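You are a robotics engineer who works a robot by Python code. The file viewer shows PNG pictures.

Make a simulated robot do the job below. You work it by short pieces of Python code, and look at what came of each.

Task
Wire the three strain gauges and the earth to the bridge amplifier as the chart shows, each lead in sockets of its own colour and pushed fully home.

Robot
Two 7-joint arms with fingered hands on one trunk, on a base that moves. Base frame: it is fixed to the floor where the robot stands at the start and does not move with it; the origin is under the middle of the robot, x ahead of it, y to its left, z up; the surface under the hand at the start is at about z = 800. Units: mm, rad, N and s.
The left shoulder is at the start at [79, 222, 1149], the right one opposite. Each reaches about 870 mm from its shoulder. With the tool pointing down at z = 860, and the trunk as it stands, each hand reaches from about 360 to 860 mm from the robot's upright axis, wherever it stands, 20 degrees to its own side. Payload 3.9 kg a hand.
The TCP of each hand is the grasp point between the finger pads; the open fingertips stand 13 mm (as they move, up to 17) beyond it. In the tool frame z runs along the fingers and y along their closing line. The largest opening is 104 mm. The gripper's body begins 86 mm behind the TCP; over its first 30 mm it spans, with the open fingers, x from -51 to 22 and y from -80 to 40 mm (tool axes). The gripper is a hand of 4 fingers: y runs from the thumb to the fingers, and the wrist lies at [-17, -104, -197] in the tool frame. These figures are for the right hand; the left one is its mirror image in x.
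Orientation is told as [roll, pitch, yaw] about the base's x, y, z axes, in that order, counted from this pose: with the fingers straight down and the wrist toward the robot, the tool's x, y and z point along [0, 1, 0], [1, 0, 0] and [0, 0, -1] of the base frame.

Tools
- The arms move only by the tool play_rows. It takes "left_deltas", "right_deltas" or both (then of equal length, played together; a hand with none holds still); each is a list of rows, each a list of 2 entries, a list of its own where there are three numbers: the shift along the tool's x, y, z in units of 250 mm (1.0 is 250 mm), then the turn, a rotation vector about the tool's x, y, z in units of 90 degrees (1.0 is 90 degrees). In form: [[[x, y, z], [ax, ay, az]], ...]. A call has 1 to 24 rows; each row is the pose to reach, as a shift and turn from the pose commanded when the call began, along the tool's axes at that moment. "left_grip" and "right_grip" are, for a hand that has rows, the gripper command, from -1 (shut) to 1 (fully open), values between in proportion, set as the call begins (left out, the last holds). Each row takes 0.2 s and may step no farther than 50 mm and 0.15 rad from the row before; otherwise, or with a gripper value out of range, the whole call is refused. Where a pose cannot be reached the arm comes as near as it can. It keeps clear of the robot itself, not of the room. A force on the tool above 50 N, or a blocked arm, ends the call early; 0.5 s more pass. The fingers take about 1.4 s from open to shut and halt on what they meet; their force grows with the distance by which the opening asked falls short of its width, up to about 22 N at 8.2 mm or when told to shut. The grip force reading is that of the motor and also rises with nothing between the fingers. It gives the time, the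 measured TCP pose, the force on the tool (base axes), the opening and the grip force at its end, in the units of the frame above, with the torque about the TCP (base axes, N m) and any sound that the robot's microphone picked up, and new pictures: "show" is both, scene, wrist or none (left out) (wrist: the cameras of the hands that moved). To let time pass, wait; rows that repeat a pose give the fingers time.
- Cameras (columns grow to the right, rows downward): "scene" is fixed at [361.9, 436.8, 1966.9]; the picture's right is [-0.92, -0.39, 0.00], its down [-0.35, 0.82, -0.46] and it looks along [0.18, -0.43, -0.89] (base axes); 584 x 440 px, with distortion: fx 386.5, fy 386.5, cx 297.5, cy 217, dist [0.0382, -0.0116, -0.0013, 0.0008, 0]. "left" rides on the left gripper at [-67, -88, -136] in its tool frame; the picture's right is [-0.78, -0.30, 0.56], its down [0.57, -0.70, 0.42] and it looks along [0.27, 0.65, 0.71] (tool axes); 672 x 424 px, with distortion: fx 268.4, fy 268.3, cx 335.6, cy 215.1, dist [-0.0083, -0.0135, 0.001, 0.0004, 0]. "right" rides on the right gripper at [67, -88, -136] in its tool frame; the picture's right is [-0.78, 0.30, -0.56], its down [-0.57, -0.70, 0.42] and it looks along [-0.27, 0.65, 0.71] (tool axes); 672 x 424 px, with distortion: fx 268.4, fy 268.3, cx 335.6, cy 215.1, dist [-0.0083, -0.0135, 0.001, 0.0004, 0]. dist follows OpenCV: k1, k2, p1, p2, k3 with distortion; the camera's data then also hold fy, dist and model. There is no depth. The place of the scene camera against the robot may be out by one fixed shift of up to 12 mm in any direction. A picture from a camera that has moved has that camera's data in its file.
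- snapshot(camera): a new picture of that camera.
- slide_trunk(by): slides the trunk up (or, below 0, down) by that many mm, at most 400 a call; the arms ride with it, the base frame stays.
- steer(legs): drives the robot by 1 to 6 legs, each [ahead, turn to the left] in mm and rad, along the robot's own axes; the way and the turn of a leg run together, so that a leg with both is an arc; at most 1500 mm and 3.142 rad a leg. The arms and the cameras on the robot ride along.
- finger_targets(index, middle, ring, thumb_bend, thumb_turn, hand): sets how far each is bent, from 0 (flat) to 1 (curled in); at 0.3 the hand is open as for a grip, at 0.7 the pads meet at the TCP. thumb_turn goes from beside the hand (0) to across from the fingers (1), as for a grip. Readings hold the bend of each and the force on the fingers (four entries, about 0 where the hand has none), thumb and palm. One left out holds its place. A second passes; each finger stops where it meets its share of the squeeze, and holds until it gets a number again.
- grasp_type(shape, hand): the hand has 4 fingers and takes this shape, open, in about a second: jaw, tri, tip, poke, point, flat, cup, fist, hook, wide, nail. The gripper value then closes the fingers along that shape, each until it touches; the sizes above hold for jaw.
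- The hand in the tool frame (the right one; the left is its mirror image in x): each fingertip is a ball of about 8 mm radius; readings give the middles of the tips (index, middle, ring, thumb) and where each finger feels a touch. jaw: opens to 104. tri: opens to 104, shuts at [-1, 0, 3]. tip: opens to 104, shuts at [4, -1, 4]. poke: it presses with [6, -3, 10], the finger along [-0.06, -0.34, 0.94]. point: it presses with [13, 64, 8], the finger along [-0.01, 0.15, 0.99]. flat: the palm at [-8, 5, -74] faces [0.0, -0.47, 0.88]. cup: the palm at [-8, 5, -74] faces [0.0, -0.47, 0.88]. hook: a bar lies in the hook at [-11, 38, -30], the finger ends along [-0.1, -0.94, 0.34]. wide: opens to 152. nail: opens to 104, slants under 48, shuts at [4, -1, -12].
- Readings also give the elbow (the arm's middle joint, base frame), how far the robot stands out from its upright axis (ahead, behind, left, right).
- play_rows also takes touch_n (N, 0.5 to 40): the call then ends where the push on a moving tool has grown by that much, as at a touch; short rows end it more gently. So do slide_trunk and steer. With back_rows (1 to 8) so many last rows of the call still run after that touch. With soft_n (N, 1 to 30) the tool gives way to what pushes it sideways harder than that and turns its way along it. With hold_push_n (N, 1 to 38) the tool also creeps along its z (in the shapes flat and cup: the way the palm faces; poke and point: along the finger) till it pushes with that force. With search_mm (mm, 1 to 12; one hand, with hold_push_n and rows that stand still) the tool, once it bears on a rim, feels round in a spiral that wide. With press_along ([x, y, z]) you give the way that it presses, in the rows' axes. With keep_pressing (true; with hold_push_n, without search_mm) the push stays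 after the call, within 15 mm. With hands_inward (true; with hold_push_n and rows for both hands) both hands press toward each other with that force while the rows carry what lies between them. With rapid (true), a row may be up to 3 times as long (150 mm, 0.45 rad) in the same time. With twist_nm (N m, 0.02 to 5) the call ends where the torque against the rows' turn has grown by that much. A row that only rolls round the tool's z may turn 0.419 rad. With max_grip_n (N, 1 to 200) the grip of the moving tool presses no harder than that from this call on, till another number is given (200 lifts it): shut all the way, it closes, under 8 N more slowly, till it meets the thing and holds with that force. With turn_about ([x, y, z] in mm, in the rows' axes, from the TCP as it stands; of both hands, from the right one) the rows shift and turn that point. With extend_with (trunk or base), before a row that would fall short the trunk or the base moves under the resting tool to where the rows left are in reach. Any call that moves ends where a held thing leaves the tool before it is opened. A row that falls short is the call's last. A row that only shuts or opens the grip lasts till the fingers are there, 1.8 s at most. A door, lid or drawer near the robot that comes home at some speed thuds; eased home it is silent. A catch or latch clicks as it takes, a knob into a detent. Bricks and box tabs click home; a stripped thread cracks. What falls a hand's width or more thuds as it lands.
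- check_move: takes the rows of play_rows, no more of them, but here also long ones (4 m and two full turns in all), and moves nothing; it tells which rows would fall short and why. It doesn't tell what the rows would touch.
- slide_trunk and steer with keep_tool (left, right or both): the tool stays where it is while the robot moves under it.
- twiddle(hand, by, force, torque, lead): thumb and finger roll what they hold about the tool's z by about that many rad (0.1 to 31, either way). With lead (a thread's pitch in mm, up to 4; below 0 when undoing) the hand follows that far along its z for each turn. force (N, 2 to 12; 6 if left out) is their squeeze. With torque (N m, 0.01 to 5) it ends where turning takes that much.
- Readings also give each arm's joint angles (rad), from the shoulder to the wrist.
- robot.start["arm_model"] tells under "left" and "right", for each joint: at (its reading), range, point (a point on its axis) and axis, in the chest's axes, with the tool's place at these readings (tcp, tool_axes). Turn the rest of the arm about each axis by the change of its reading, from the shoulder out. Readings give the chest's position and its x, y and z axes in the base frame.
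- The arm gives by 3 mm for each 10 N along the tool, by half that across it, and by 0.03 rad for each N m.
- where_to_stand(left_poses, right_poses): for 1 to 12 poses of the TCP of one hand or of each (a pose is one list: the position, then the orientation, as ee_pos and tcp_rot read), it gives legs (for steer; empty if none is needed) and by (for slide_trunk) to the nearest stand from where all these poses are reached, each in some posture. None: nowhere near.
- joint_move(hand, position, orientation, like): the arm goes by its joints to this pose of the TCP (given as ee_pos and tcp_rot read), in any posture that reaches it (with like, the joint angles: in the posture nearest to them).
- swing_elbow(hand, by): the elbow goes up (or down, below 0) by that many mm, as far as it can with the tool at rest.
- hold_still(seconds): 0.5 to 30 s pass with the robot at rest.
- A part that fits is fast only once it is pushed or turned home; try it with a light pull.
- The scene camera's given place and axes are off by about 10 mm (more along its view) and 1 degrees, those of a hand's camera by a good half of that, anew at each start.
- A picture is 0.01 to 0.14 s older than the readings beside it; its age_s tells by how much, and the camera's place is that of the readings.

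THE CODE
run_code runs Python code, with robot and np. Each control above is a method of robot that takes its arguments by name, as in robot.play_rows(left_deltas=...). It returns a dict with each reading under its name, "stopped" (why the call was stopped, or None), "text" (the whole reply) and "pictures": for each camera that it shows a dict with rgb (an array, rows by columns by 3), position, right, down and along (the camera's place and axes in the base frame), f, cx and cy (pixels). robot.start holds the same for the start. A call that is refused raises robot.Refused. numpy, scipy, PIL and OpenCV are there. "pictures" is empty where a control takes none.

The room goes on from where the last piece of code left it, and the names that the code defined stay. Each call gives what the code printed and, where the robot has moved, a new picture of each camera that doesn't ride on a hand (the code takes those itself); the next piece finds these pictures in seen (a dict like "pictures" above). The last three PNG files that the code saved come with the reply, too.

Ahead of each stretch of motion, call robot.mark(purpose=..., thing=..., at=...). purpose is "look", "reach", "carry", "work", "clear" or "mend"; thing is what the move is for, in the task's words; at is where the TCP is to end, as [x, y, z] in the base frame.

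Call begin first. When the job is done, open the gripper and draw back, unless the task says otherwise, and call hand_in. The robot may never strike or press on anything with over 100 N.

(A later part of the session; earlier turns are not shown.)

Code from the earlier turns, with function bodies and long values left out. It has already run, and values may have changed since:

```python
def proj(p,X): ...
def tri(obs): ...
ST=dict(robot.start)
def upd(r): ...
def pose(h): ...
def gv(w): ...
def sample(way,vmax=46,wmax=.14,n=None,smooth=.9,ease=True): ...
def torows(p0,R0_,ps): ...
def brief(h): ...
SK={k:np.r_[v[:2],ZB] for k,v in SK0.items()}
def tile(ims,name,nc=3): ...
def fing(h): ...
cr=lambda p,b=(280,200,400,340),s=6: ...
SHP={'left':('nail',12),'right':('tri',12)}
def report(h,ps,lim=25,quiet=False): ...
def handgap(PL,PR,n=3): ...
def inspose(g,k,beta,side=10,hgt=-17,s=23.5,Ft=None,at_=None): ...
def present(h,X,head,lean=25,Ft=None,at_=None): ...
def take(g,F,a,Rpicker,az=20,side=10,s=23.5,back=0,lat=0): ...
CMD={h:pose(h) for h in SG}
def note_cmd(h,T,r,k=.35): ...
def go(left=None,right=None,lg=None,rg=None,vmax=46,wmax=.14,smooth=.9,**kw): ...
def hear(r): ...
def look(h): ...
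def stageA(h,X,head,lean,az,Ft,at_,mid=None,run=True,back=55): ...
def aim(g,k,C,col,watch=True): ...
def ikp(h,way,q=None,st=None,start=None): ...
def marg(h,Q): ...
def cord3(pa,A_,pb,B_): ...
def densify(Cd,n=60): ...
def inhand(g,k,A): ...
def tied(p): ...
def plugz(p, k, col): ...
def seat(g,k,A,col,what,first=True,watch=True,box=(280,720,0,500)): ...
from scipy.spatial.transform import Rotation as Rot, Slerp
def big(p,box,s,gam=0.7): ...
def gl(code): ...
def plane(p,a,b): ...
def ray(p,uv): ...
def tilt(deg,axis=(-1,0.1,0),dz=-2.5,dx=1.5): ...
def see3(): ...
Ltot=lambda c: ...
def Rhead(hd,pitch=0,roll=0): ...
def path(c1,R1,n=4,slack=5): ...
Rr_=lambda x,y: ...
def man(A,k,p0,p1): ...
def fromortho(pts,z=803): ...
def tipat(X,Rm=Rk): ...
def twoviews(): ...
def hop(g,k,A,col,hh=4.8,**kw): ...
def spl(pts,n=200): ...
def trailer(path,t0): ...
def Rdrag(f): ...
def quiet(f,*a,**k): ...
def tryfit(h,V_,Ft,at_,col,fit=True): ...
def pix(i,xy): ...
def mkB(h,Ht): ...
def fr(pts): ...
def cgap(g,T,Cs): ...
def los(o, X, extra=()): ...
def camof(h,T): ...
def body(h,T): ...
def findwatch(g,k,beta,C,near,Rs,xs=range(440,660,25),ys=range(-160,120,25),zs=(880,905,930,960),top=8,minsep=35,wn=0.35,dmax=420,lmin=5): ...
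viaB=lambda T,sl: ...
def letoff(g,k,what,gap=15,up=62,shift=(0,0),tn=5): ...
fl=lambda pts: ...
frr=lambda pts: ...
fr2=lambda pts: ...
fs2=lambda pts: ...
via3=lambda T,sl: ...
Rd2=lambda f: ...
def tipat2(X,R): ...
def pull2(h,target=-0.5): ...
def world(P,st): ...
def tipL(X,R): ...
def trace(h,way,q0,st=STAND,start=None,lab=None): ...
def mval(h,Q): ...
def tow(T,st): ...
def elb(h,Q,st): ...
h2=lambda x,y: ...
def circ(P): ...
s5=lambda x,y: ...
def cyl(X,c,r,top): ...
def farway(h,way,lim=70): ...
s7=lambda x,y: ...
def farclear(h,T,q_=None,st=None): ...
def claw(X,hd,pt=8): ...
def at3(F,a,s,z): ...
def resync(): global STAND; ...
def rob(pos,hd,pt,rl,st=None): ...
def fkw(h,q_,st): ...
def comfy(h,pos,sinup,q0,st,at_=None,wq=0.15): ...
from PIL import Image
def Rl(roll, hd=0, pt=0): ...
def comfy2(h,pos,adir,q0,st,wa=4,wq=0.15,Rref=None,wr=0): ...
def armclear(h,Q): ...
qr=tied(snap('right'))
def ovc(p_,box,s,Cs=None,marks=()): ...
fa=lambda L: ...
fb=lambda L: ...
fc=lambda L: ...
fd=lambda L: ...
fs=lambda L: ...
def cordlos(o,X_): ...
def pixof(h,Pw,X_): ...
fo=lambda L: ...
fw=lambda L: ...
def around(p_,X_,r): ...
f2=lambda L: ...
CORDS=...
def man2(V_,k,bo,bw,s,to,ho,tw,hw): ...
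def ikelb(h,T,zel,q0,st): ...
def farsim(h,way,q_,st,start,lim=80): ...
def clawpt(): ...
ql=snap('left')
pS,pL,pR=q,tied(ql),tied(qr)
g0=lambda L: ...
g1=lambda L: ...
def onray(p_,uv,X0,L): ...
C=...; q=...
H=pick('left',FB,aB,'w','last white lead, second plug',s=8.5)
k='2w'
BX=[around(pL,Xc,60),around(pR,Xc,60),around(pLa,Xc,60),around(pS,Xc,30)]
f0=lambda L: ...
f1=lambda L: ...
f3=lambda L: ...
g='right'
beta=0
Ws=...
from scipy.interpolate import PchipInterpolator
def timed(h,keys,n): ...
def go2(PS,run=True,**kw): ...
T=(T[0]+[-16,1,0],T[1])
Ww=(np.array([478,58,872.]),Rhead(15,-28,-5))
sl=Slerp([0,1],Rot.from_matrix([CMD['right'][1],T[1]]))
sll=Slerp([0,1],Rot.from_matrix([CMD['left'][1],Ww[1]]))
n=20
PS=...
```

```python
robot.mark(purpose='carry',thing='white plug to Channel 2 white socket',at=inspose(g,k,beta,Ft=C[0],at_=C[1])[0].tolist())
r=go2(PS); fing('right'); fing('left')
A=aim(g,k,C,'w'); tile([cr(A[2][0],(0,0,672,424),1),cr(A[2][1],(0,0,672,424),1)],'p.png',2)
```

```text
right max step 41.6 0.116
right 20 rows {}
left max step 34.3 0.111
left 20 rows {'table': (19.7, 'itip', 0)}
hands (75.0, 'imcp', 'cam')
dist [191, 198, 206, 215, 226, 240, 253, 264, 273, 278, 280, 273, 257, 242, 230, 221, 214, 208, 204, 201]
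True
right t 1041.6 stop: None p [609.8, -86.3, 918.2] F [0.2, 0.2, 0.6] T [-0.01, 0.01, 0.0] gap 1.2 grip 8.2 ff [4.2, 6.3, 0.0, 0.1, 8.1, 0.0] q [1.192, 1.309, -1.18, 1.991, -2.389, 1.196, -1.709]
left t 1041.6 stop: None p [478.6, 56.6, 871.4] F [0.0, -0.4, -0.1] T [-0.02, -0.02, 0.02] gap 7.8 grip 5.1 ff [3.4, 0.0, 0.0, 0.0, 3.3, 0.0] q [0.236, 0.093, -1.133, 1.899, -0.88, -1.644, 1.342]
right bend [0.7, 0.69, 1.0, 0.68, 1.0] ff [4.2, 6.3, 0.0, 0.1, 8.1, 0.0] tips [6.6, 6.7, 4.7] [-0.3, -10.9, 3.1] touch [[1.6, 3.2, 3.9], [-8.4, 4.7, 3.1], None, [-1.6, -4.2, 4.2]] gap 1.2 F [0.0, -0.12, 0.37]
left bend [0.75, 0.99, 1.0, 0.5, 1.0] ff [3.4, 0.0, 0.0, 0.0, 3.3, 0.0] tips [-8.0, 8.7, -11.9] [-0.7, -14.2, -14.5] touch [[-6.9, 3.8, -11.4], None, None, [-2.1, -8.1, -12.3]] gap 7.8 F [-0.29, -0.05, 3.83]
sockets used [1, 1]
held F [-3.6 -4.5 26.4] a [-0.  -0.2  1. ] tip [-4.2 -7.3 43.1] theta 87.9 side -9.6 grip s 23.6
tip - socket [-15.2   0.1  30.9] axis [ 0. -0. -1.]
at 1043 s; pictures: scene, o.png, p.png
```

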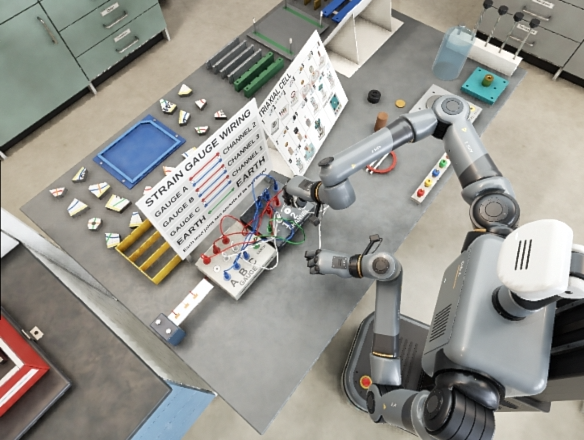

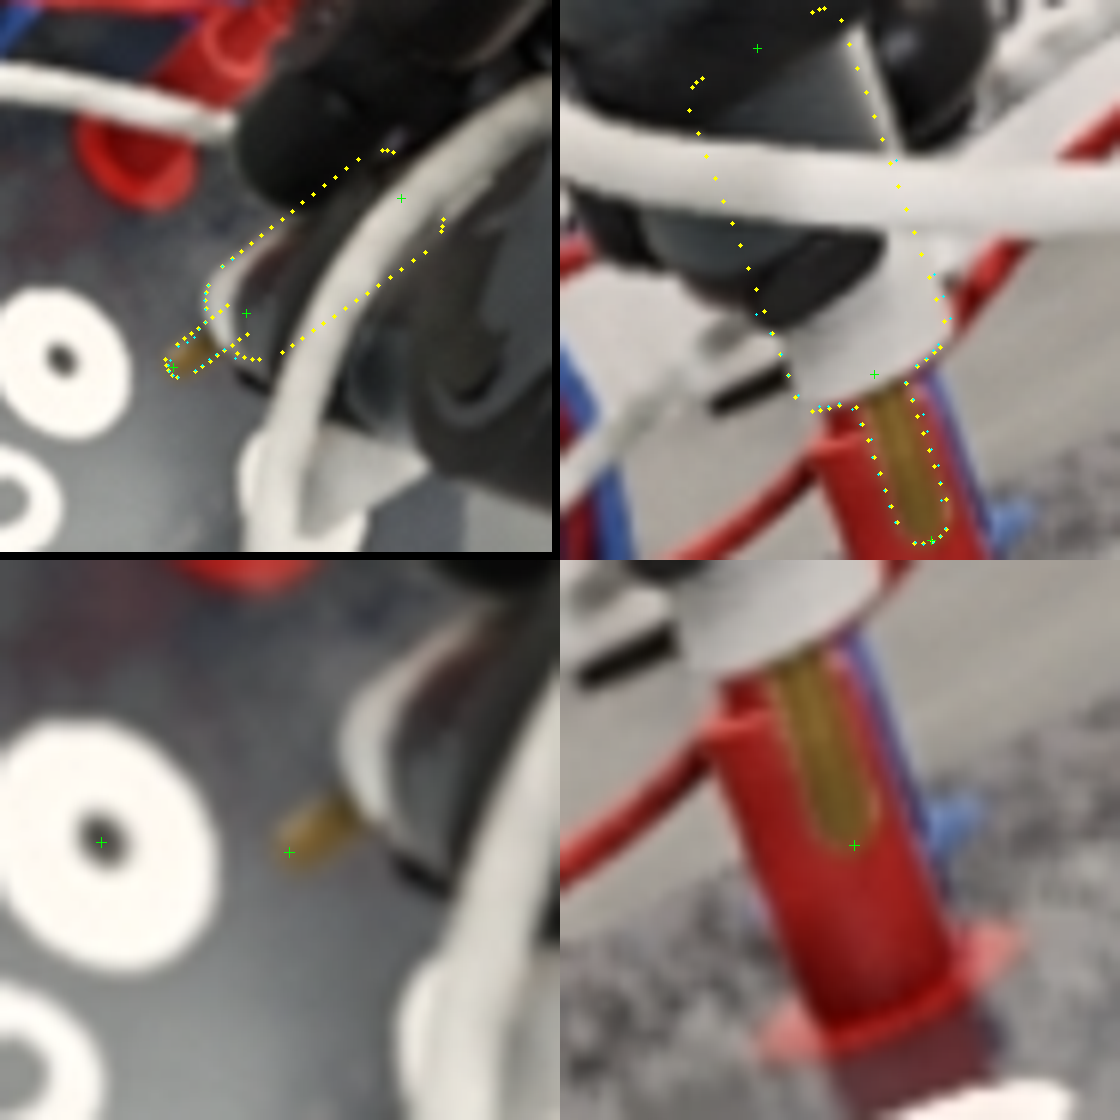

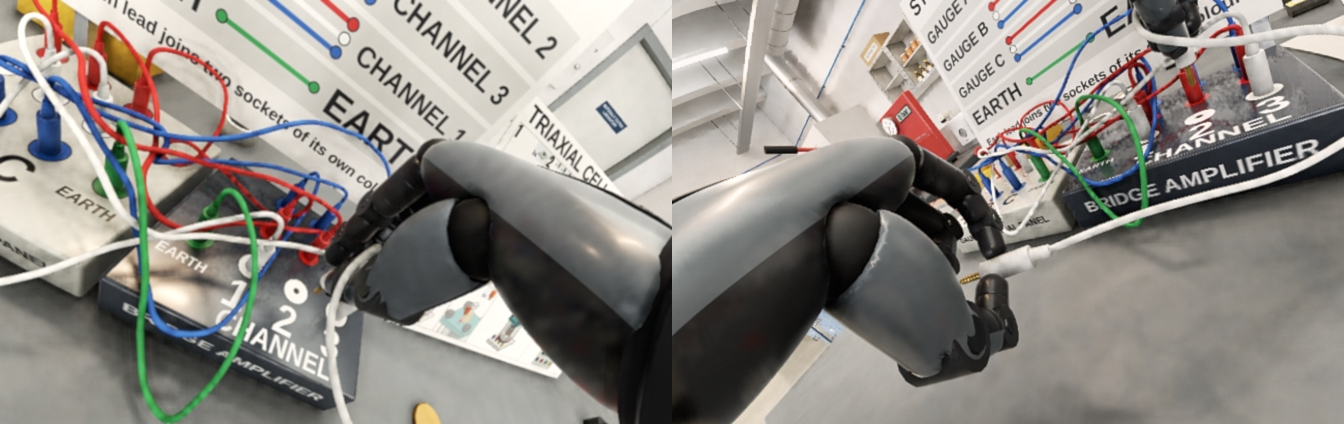

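```python
C_=inhand(g,k,A); d=A[0]; p,R=CMD[g]
way=[(p+np.array(o_)-d,R) for o_ in ((-14.5,0,18),(-12,0,9),(-5,0,6.5),(0,0,6))]
go(right=way,rg=-1,max_grip_n=12,vmax=7,smooth=.4,touch_n=5); fing(g); fing('left')
V_=[tied(x) for x in look(g)]; p,R=pose(g); print('dead reckoned',p+R@(C_[0]+17*C_[1])-SK[k])
bo=around(V_[0],SK[k]+[0,0,12],45); bw=around(V_[1],SK[k]+[0,0,12],45); print(bo,bw)
tile([big(V_[0],bo,10,1),big(V_[1],bw,10,1)],'o.png',2)
```

```text
right t 1048.0 stop: None p [624.7, -86.6, 893.3] F [-0.5, -0.3, 0.7] T [-0.06, 0.05, 0.0] gap 1.2 grip 8.7 ff [4.5, 6.8, 0.0, 0.0, 8.2, 0.1] q [1.166, 1.255, -1.203, 1.922, -2.44, 1.157, -1.702]
   err [-0.6 -0.5  0.2] [ 0.  -0.1 -0.1]
right bend [0.7, 0.69, 1.0, 0.68, 1.0] ff [4.5, 6.8, 0.0, 0.0, 8.2, 0.1] tips [6.6, 6.7, 4.7] [-0.3, -10.9, 3.1] touch [[0.8, 4.7, 4.1], [-8.5, 5.9, 4.5], None, [-2.7, -4.7, 3.0]] gap 1.2 F [0.0, -0.12, 0.37]
left bend [0.75, 0.99, 1.0, 0.5, 1.0] ff [4.1, 0.0, 0.0, 0.0, 4.2, 0.0] tips [-8.0, 8.7, -11.9] [-1.5, -14.5, -13.9] touch [[-7.4, 4.0, -10.9], None, None, [-2.4, -7.7, -11.7]] gap 7.4 F [-0.29, -0.05, 3.83]
dead reckoned [-0.3 -0.2  5.5]
(272, 242, 362, 332) (477, 58, 567, 148)
at 1048 s; pictures: scene, o.png
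```

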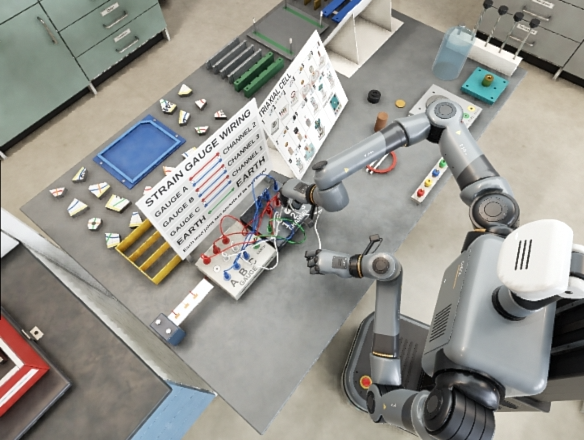

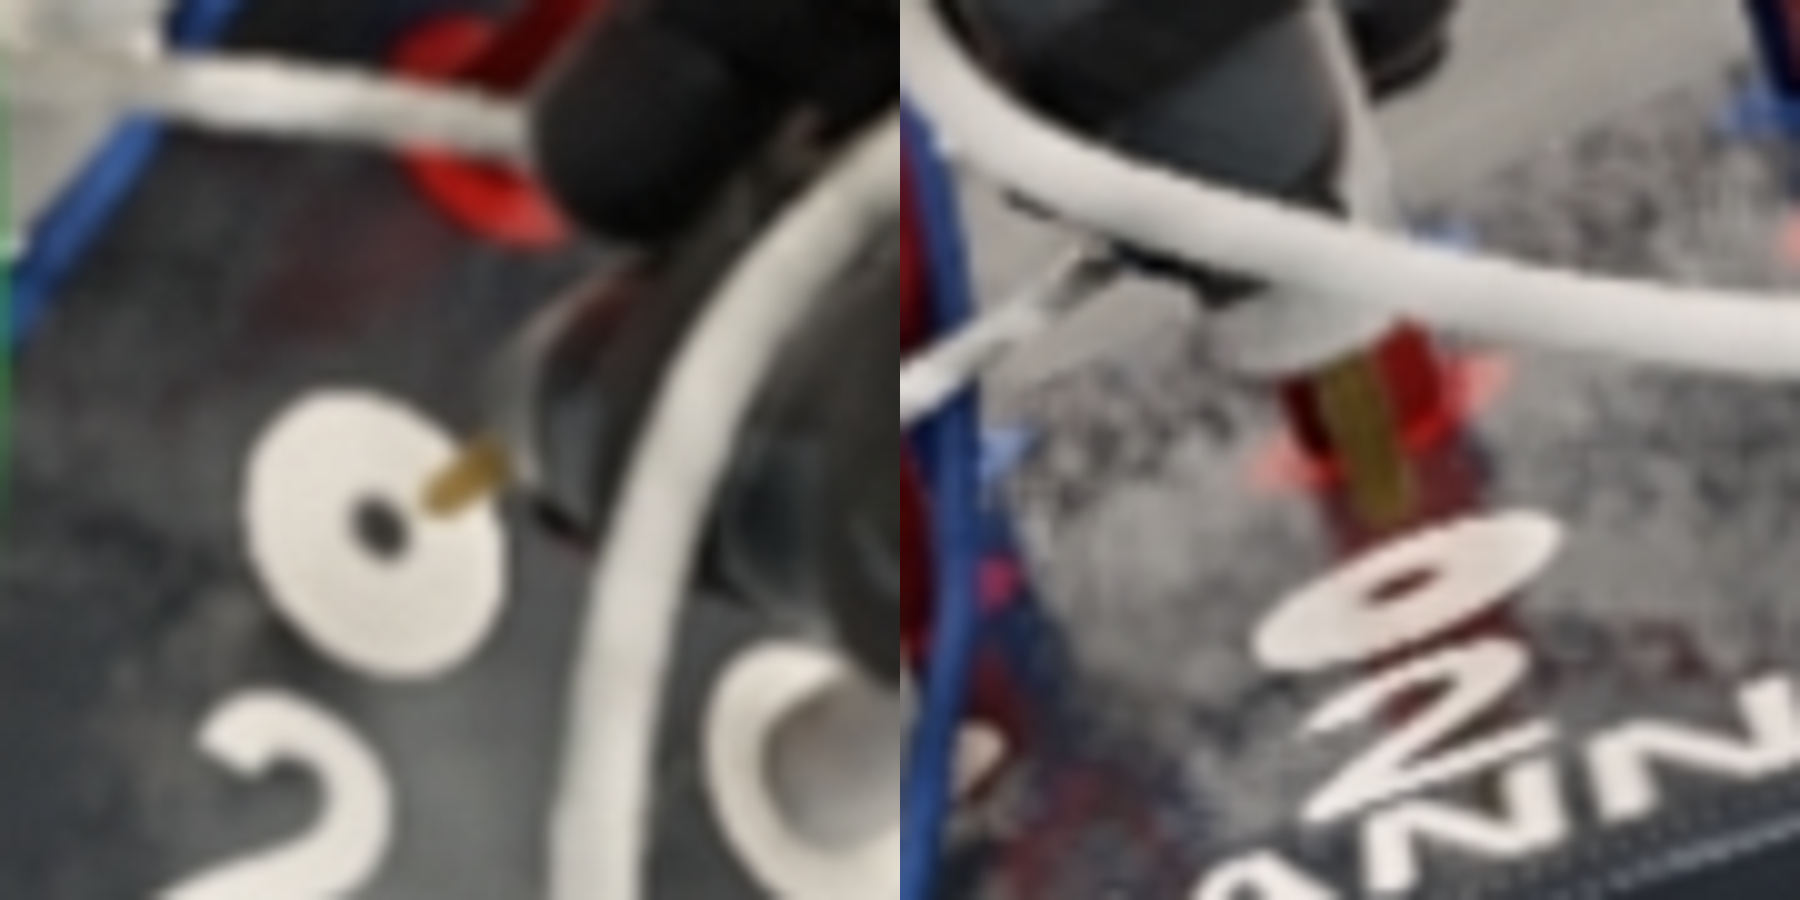

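```python
d=man2(V_,k,bo,bw,10,(428,505),(381,527),(1388,524),(1400,590))
if np.linalg.norm(d[:2])<4:
    zref,ok=seat(g,k,(d,np.array([0,0,-1.]),V_),'w','white plug into Channel 2 white socket',first=False,box=(350,760,-250,250))
```

```text
tip - socket [-0.8 -0.5  6. ] [0.1 0.1] [-0.3  0.3] [ 0.2 -0. ]
right t 1050.0 stop: None p [626.0, -85.3, 881.5] F [-0.7, 0.3, 5.1] T [-0.08, 0.0, 0.01] gap 1.0 grip 11.6 ff [6.0, 9.5, 0.0, 0.0, 11.8, 0.1] q [1.148, 1.236, -1.213, 1.911, -2.473, 1.148, -1.684]
depth 5.8
right t 1052.1 stop: None p [626.0, -85.6, 873.9] F [-0.3, -0.3, 12.9] T [-0.07, 0.01, -0.02] gap 0.4 grip 12.0 ff [6.9, 11.0, 0.0, 0.0, 13.2, 0.1] q [1.138, 1.222, -1.22, 1.904, -2.499, 1.143, -1.669]
depth 13.4
right bend [0.7, 0.69, 1.0, 0.69, 1.0] ff [6.9, 11.0, 0.0, 0.0, 13.2, 0.1] tips [6.4, 5.2, 4.7] [-0.2, -11.2, 3.0] touch [[1.7, 3.9, 2.9], [-8.1, 5.7, 4.2], None, [-2.2, -4.9, 4.7]] gap 0.4 F [-0.44, -0.43, 8.84]
right t 1054.1 stop: None p [626.0, -84.8, 868.1] F [0.0, -0.3, 14.2] T [-0.06, -0.02, 0.01] gap 0.3 grip 11.5 ff [7.8, 11.4, 0.1, 0.0, 13.4, 0.1] q [1.129, 1.22, -1.223, 1.901, -2.512, 1.134, -1.663]
  !! ['heard: snap']
depth 19.2
right bend [0.7, 0.69, 1.0, 0.69, 1.0] ff [7.8, 11.4, 0.1, 0.0, 13.4, 0.1] tips [6.4, 5.2, 4.7] [-0.2, -11.2, 3.0] touch [[2.4, 4.0, 2.9], [-7.7, 5.8, 4.8], None, [-2.1, -5.0, 3.5]] gap 0.3 F [-0.47, -0.29, 12.5]
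SNAP
at 1054 s; pictures: scene, p.png, o.png
```

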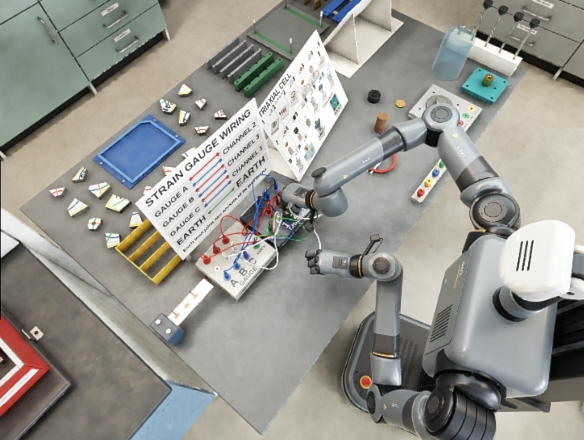

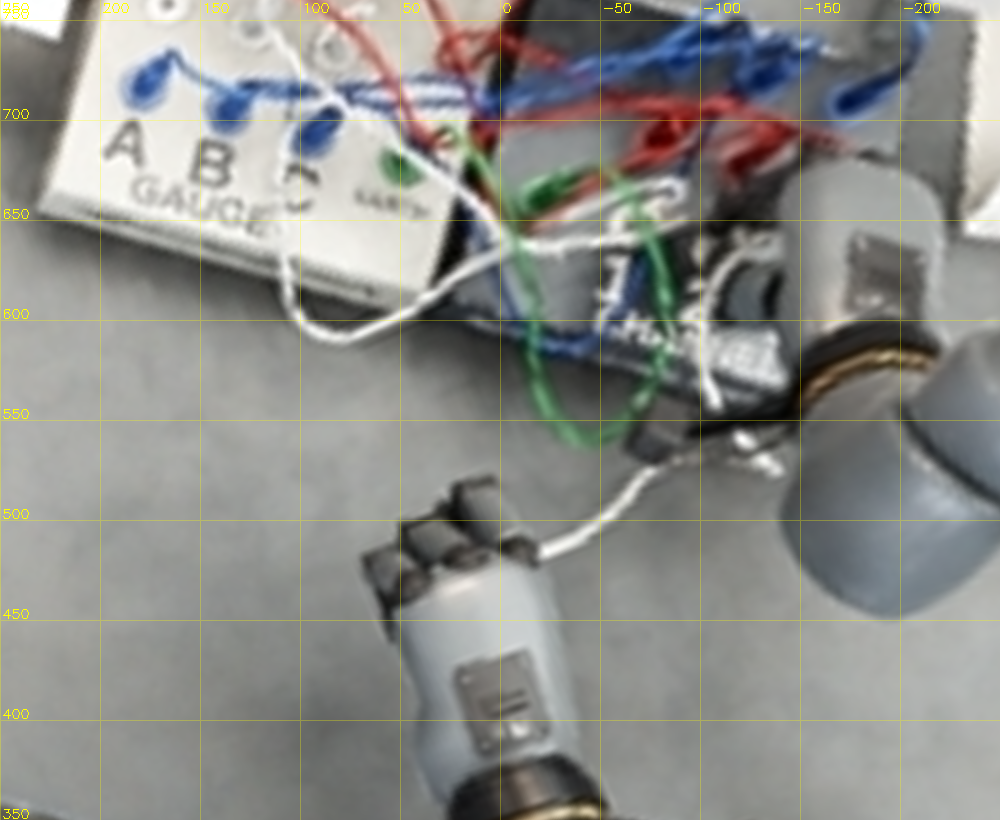

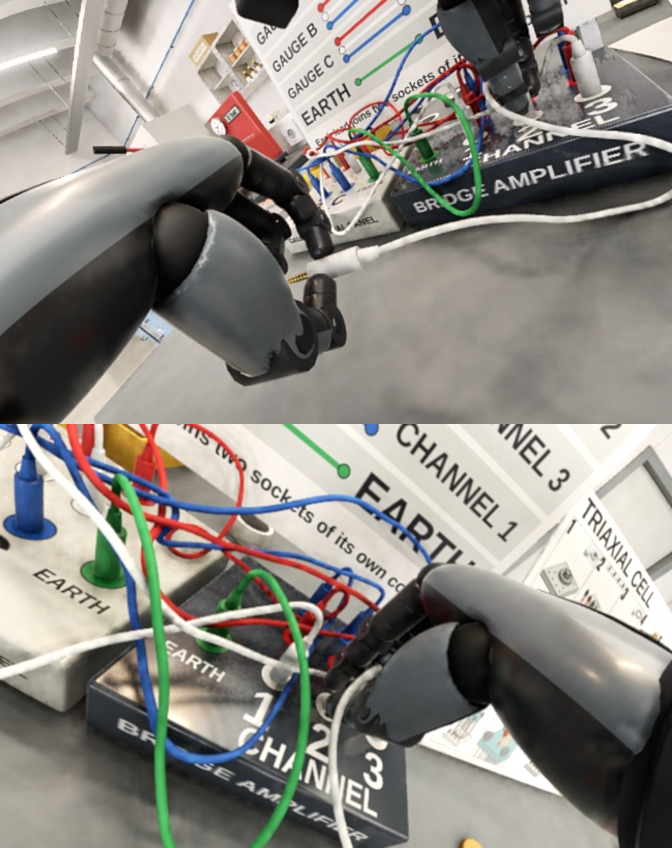

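```python
robot.mark(purpose='work',thing='white plug in Channel 2: light pull',at=pose(g)[0].tolist())
z0=pose(g)[0][2]; pull2(g,target=-1.0)
if ST[g+'_mean force'][2]>-0.8: pull2(g,target=-3.0)
ok=ST[g+'_mean force'][2]<-0.8 and pose(g)[0][2]-z0<5.5; print(ok)
if ok:
    letoff(g,k,'white plug in Channel 2',up=85,shift=(-4,0),tn=4); fing(g); fing('left')
    twoviews(); Image.fromarray(np.hstack([plugz(tied(ql),kk,cc) for kk,cc in (('2w','w'),('3w','w'),('1w','w'),('3r','r'),('Eg','g'))]+[plugz(tied(qr),'2w','w')])).save('s.png')
```

```text
pull: rose 4.0 F [0.34, 1.01, -2.65]
True
right t 1060.7 stop: None p [623.4, -87.6, 956.5] F [0.3, 0.0, 0.1] T [0.02, -0.02, 0.01] gap 15.9 grip 0.0 ff [0.1, 0.0, 0.0, 0.0, 0.1, 0.1] q [1.244, 1.318, -1.134, 1.951, -2.3, 1.22, -1.789]
   err [ 0.9 -2.4 -0.6] [-0.  -0.1 -0. ]
right bend [0.65, 0.65, 0.95, 0.64, 1.0] ff [0.1, 0.0, 0.0, 0.0, 0.1, 0.1] tips [7.8, 15.3, 4.1] [-0.1, -17.1, 3.1] touch [[2.1, 3.8, 4.3], [-8.2, 5.6, 4.4], None, [-2.0, -5.5, 3.8]] gap 15.9 F [-0.23, 0.06, -0.72]
left bend [0.74, 0.99, 1.0, 0.5, 1.0] ff [4.1, 0.0, 0.1, 0.1, 4.0, 0.0] tips [-8.0, 8.7, -11.9] [-0.6, -14.2, -13.4] touch [[-7.4, 4.3, -10.2], None, None, [-1.9, -6.8, -11.1]] gap 7.3 F [-0.02, 0.02, -0.26]
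at 1061 s; pictures: scene, p.png, o.png, s.png
```

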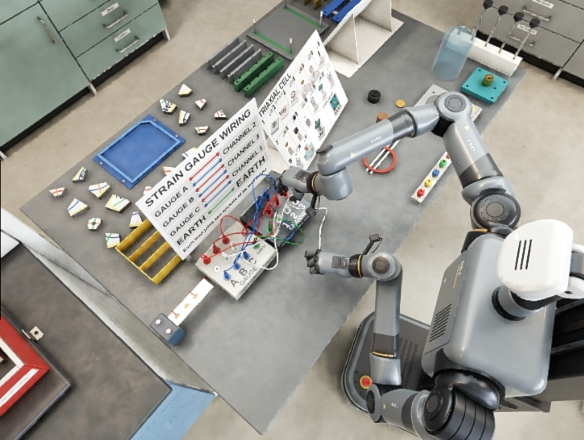

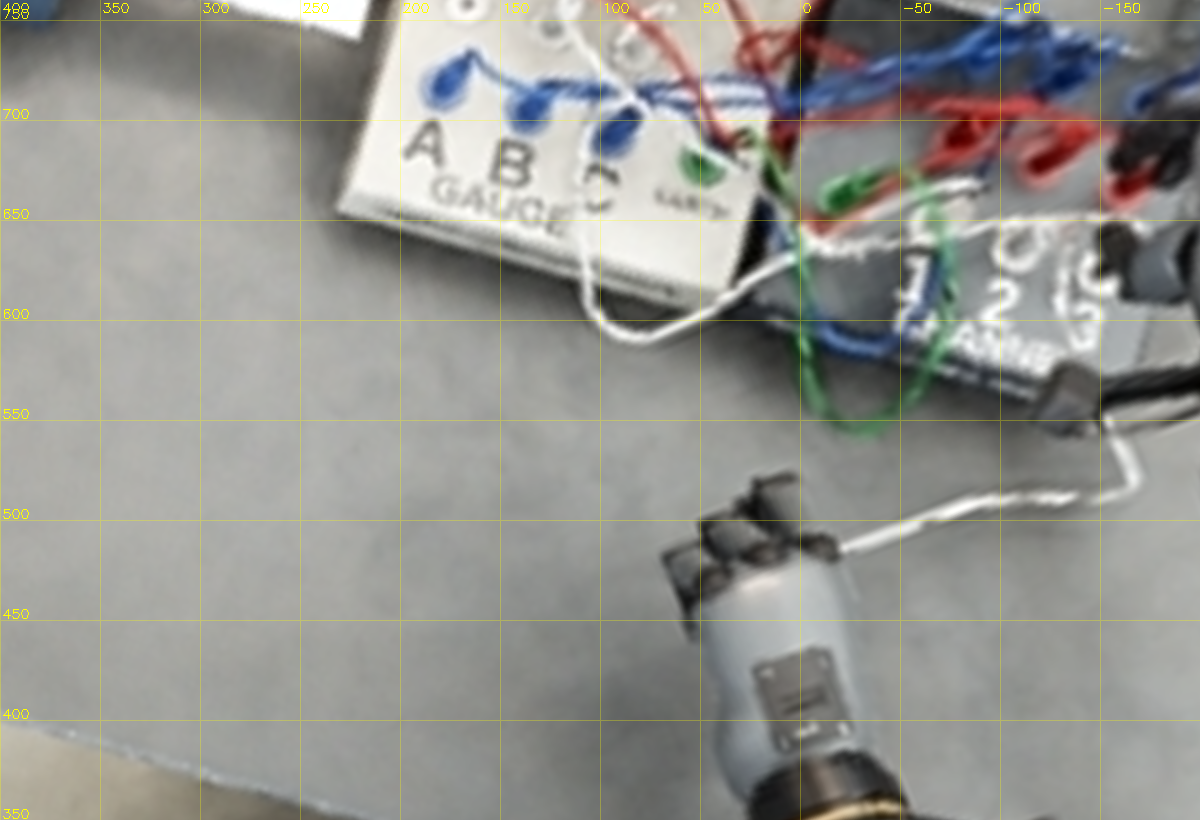

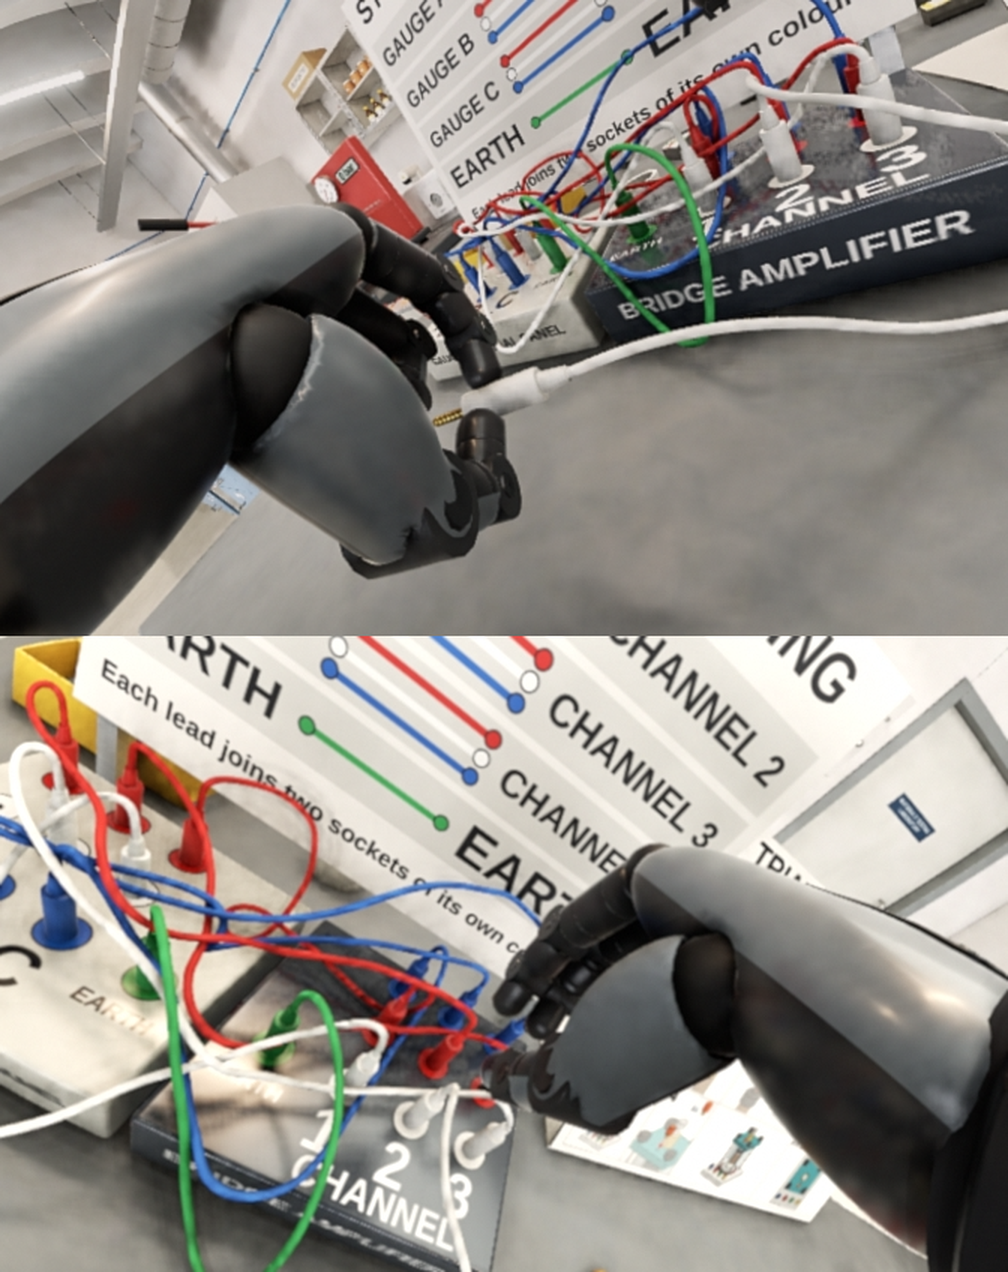

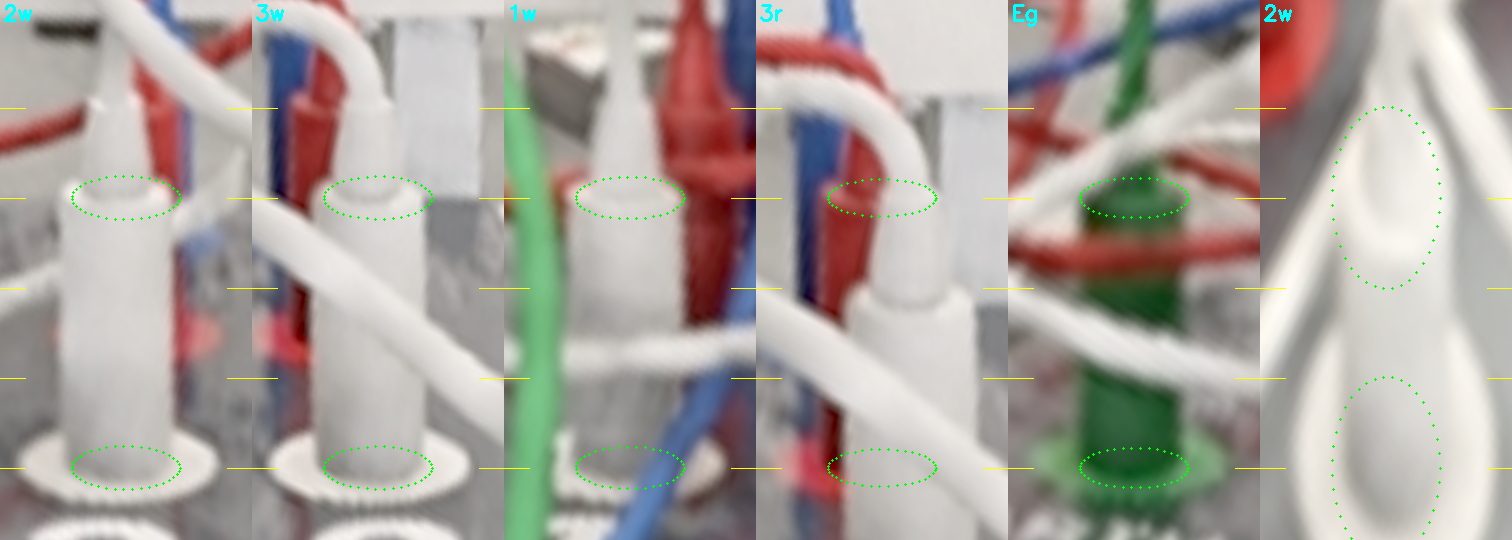

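```python
pRb=tied(qr); pSb=q
X=[515,175,945]; SHP['left']=('nail',6)
Pp,Fw,aw=present('left',X,-3,20,*H); p,R=CMD['left']; sl=Slerp([0,1],Rot.from_matrix([R,Pp[1]]))
mid=[(np.array([478,75,950.]),sl(.25).as_matrix()),(np.array([492,130,975.]),sl(.65).as_matrix())]
W=stageA('left',X,-3,20,34,*H,mid=mid,run=False)
print(marg('left',ikp('left',W['left'])),marg('right',ikp('right',W['right'])))
Tk=take('right',Fw,aw,Pp[1],34,10,s=22.5); Q=ikp('right',W['right']+[Tk]); print(marg('right',Q),Q[-1].round(2))
for beta in (10,16,22,28,34):
    SHP['right']=('tri',8); Tl=inspose('right','Aw',beta); Q2=ikp('right',[(Tl[0]+[0,0,120],Tl[1]),Tl],q=Q[-1][:7],start=Tk); print(beta,marg('right',Q2),Q2[-1].round(2)); report('right',[Tl],lim=40)
SHP['right']=('tri',16)
print(min(min(x[0] for x in cgap('right',P_,CORDS)) for P_ in sample([CMD['right']]+W['right'])))
```

```text
left 13 rows {}
right 13 rows {}
hands (42.1, 'cam', 'cam') 5
['every row is in reach']
m0.06(j4) |q6|min 1.44 e0 m0.36(j4) |q6|min 0.73 e0
m0.36(j4) |q6|min 0.76 e0 [ 1.2  1.1 -1.1  2.1 -2.3  0.8 -1.9  0. ]
10 m0.44(j5) |q6|min 0.84 e0 [ 1.4  0.3 -1.3  0.9 -2.4  1.1 -2.   0. ]
right 1 rows {'boxes': (10.9, 'tn', 0), 'beam': (25.8, 'itip', 0), 'plugBr': (27.9, 'rpip', 0), 'plugBb': (29.7, 'tip_', 0), 'plugAb': (6.1, 'tip_', 0), 'plugBw': (17.5, 'rdip', 0), 'plugAr': (11.2, 'mdip', 0)}
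16 m0.46(j4) |q6|min 0.83 e0 [ 1.4  0.3 -1.3  0.9 -2.4  1.  -2.   0. ]
right 1 rows {'boxes': (10.9, 'tn', 0), 'beam': (25.1, 'itip', 0), 'plugBr': (27.6, 'rpip', 0), 'plugBb': (26.9, 'tmcp', 0), 'plugAb': (6.6, 'tip_', 0), 'plugBw': (17.6, 'rdip', 0), 'plugAr': (10.3, 'mdip', 0)}
22 m0.46(j4) |q6|min 0.82 e0 [ 1.4  0.4 -1.3  0.9 -2.3  0.9 -2.2  0. ]
right 1 rows {'boxes': (10.9, 'tn', 0), 'beam': (24.6, 'itip', 0), 'plugBr': (27.8, 'rpip', 0), 'plugBb': (24.2, 'tmcp', 0), 'plugAb': (7.5, 'tip_', 0), 'plugBw': (18.0, 'rdip', 0), 'plugAr': (9.7, 'mdip', 0)}
28 m0.47(j4) |q6|min 0.80 e0 [ 1.4  0.4 -1.3  0.9 -2.2  0.8 -2.3  0. ]
right 1 rows {'boxes': (10.9, 'tn', 0), 'beam': (24.2, 'itip', 0), 'plugBr': (28.5, 'rpip', 0), 'plugBb': (21.9, 'tmcp', 0), 'plugAb': (8.7, 'tip_', 0), 'plugBw': (18.8, 'rdip', 0), 'plugAr': (9.5, 'mdip', 0)}
34 m0.47(j4) |q6|min 0.75 e0 [ 1.4  0.4 -1.3  0.9 -2.1  0.8 -2.4  0. ]
right 1 rows {'boxes': (10.9, 'tn', 0), 'beam': (24.0, 'itip', 0), 'plugBr': (29.7, 'rpip', 0), 'plugBb': (20.1, 'tmcp', 0), 'plugAb': (10.2, 'tip_', 0), 'plugBw': (20.1, 'rdip', 0), 'plugAr': (9.6, 'mdip', 0)}
48.7
at 1061 s; pictures: scene
```

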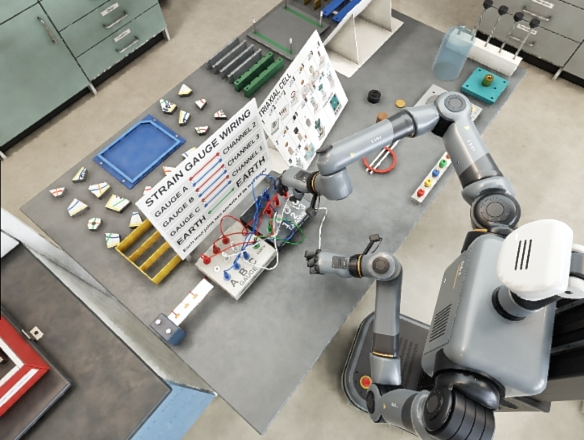

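```python
Tpre=take('right',Fw,aw,Pp[1],34,back=58,lat=12); slr=Slerp([0,1],Rot.from_matrix([CMD['right'][1],Tpre[1]]))
n=16; SHP['right']=('tri',26)
PS={'left':timed('left',[(.3,mid[0]),(.62,mid[1]),(1,Pp)],n),'right':timed('right',[(.3,(np.array([606,-70,1015.]),slr(.15).as_matrix())),(.65,(np.array([555,45,1050.]),slr(.6).as_matrix())),(1,Tpre)],n)}
robot.mark(purpose='carry',thing='last white plug, to the right hand',at=X)
r=go2(PS,right_grip=gv(26))
if r is not None:
    fing('left'); V_=look('left'); pLa=tied(V_[0]); pRa=tied(V_[1])
    Ht=tryfit('left',V_,*H,'w',fit=True)
    b0=(260,120,560,400); b1=(220,144,520,424)
    tile([big(V_[0],b0,3,1.0),big(V_[1],b1,3,1.0)],'p.png',2)
```

```text
left max step 22.4 0.175
left 16 rows {}
right max step 43.2 0.107
right 16 rows {}
hands (54.4, 'tip_', 'tn1')
dist [219, 218, 215, 212, 208, 204, 191, 168, 143, 123, 109, 98, 91, 87, 85, 83]
True
Traceback (most recent call last):
  File "code518", line 5, in <module>
    r=go2(PS,right_grip=gv(26))
  File "code512", line 15, in go2
    r=upd(robot.play_rows(**args,**kw))
          ~~~~~~~~~~~~~~~^^^^^^^^^^^^^
Refused: row 7 steps farther than a row can; nothing moved
at 1061 s; pictures: scene
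```

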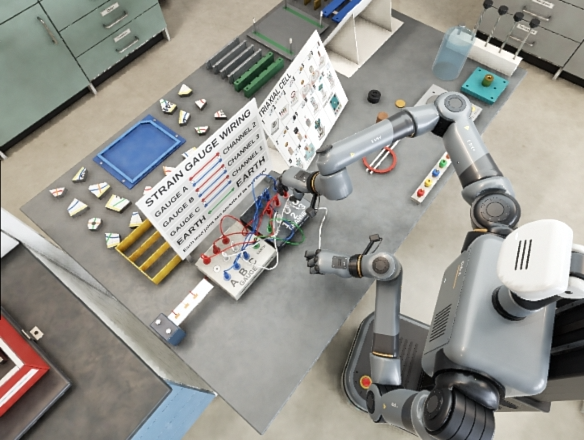

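```python
n=20
PS={'left':timed('left',[(.3,mid[0]),(.64,mid[1]),(1,Pp)],n),'right':timed('right',[(.3,(np.array([606,-70,1015.]),slr(.15).as_matrix())),(.65,(np.array([555,45,1050.]),slr(.6).as_matrix())),(1,Tpre)],n)}
r=go2(PS,right_grip=gv(26))
if r is not None:
    fing('left'); V_=look('left'); pLa=tied(V_[0]); pRa=tied(V_[1])
    Ht=tryfit('left',V_,*H,'w',fit=True)
    b0=(260,120,560,400); b1=(220,144,520,424)
    tile([big(V_[0],b0,3,1.0),big(V_[1],b1,3,1.0)],'p.png',2)
```

```text
left max step 16.8 0.132
left 20 rows {}
right max step 35.3 0.086
right 20 rows {}
hands (54.4, 'tip_', 'tn1')
dist [220, 219, 217, 215, 212, 209, 205, 200, 186, 167, 146, 129, 116, 105, 98, 92, 88, 86, 84, 83]
True
left t 1065.2 stop: None p [516.8, 164.2, 942.3] F [0.8, -0.9, 0.0] T [0.0, 0.01, 0.0] gap 6.9 grip 4.8 ff [3.6, 0.1, 0.1, 0.0, 3.7, 0.0] q [-0.045, 0.199, -0.115, 2.297, 0.93, -1.182, 0.986]
right t 1065.2 stop: None p [517.1, 138.0, 1021.1] F [-0.2, 0.0, -0.1] T [0.0, -0.02, 0.01] gap 25.4 grip 0.1 ff [0.0, 0.0, 0.1, 0.1, 0.1, 0.0] q [1.255, 1.206, -1.038, 2.149, -2.1, 0.745, -2.059]
left bend [0.75, 0.99, 1.0, 0.5, 1.0] ff [3.6, 0.1, 0.1, 0.0, 3.7, 0.0] tips [-8.0, 8.7, -11.9] [0.3, -14.1, -14.1] touch [[-6.7, 4.5, -9.9], None, None, [-1.7, -6.9, -11.1]] gap 6.9 F [-0.02, 0.02, -0.26]
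q 0.89
[  1.9  -2.8 -10.1] [ 1.   0.2 -0.1]
at 1065 s; pictures: scene, o.png, p.png
```

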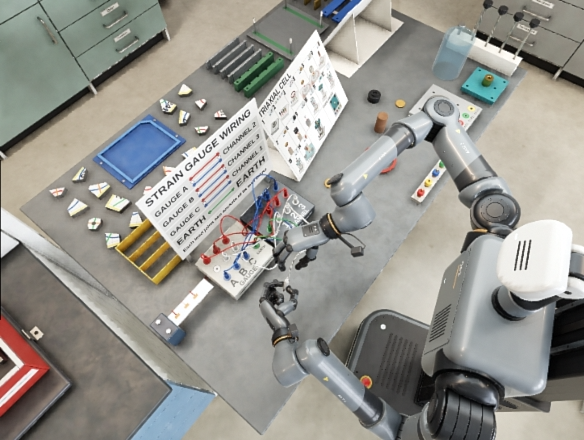

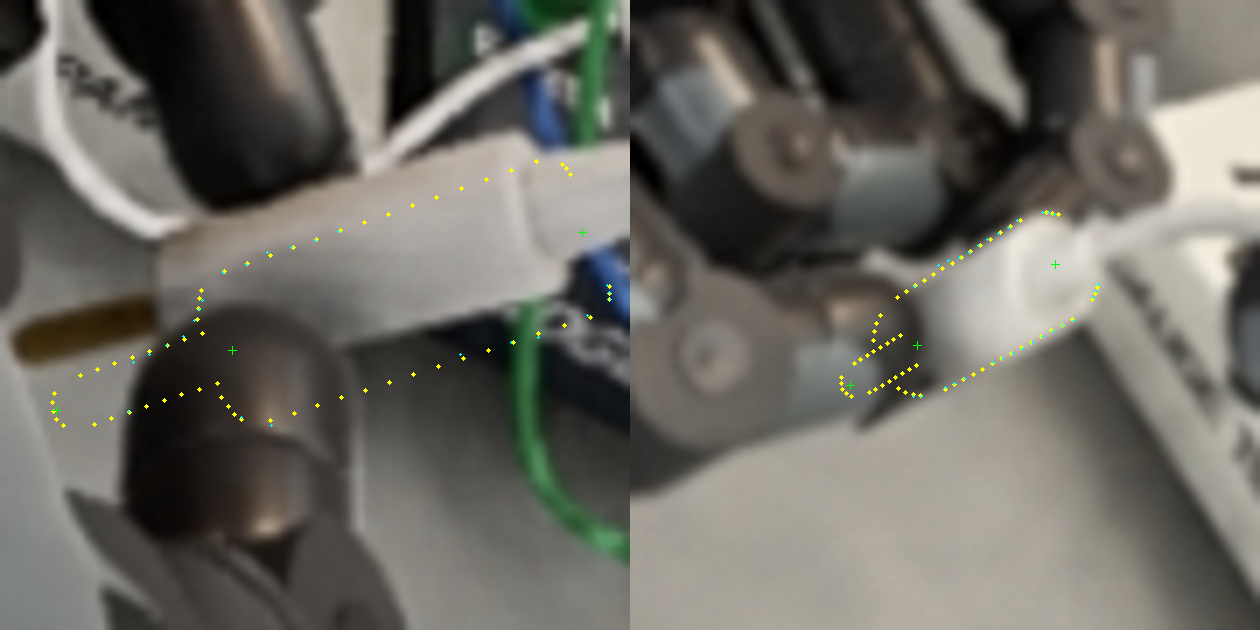

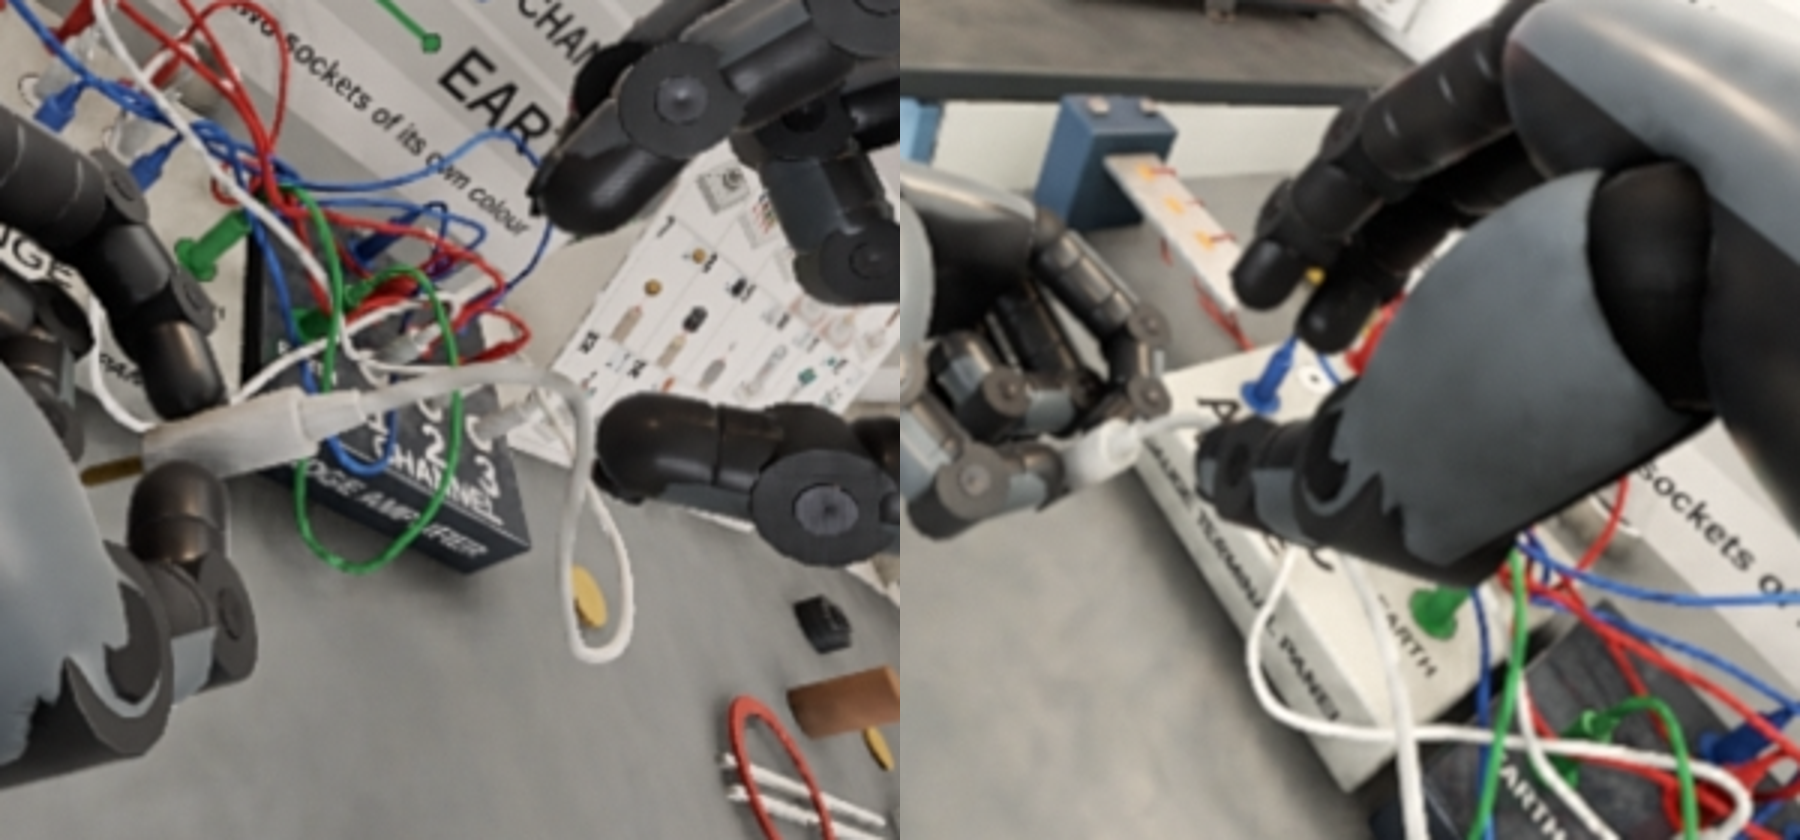

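```python
np.set_printoptions(suppress=True,precision=2)
u0=lambda x,y:np.array([b0[0]+x/3-.5,b0[1]+y/3-.5]); u1=lambda x,y:np.array([b1[0]+(x-900)/3-.5,b1[1]+y/3-.5])
Xr,e=tri([(V_[0],u0(316,425)),(V_[1],u1(1112,447))]); print('rear',Xr,e)
Xt=onray(V_[0],u0(84,477),Xr,47); aw=(Xt-Xr)/47; Fw=Xr+30*aw; P=pose('left'); print(Xt,aw)
Ht=tryfit('left',V_,P[1].T@(Fw-P[0]),P[1].T@aw,'w',fit=True); print(P[1]@Ht[1])
```

```text
rear [513.79 163.23 969.42] [np.float64(2.944686536086478), np.float64(2.102216959425055)]
[520.4  183.05 927.32] [ 0.14  0.42 -0.9 ]
q 0.95
[  3.64   2.3  -11.25] [ 0.95  0.27 -0.17]
[ 0.09  0.44 -0.9 ]
at 1065 s; pictures: o.png
```

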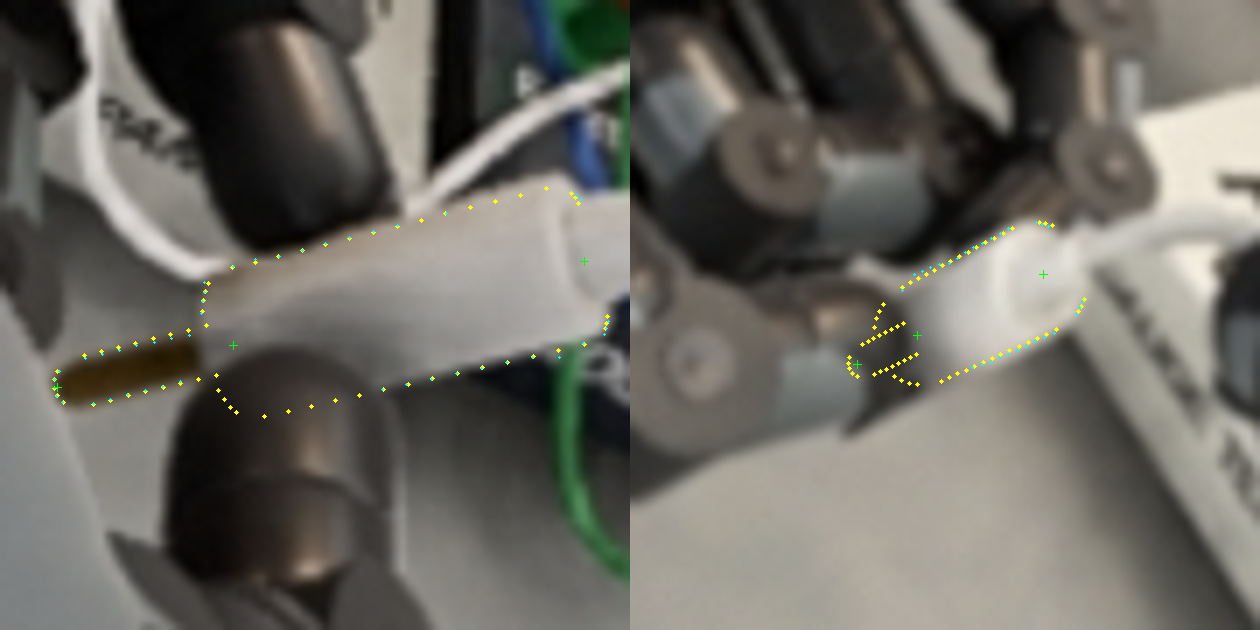

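```python
V_=look('left'); print(np.array(V_[0]['position'])-np.array(pLa['position']), proj(V_[0],Fw)-proj(pLa,Fw), proj(V_[1],Fw)-proj(pRa,Fw))
Xr,e=tri([(V_[0],u0(316,425)),(V_[1],u1(1112,447))]); print('rear',Xr,e)
Xt=onray(V_[0],u0(84,477),Xr,47); aw=(Xt-Xr)/47; Fw=Xr+30*aw
Ht=tryfit('left',V_,P[1].T@(Fw-P[0]),P[1].T@aw,'w',fit=True); print(P[1]@Ht[1])
```

```text
[0. 0. 0.] [0. 0.] [0. 0.]
rear [513.79 163.23 969.42] [np.float64(2.944686536086478), np.float64(2.102216959425055)]
q 0.95
[  3.56   2.24 -11.34] [ 0.95  0.27 -0.18]
[ 0.09  0.44 -0.89]
at 1065 s; pictures: o.png
```

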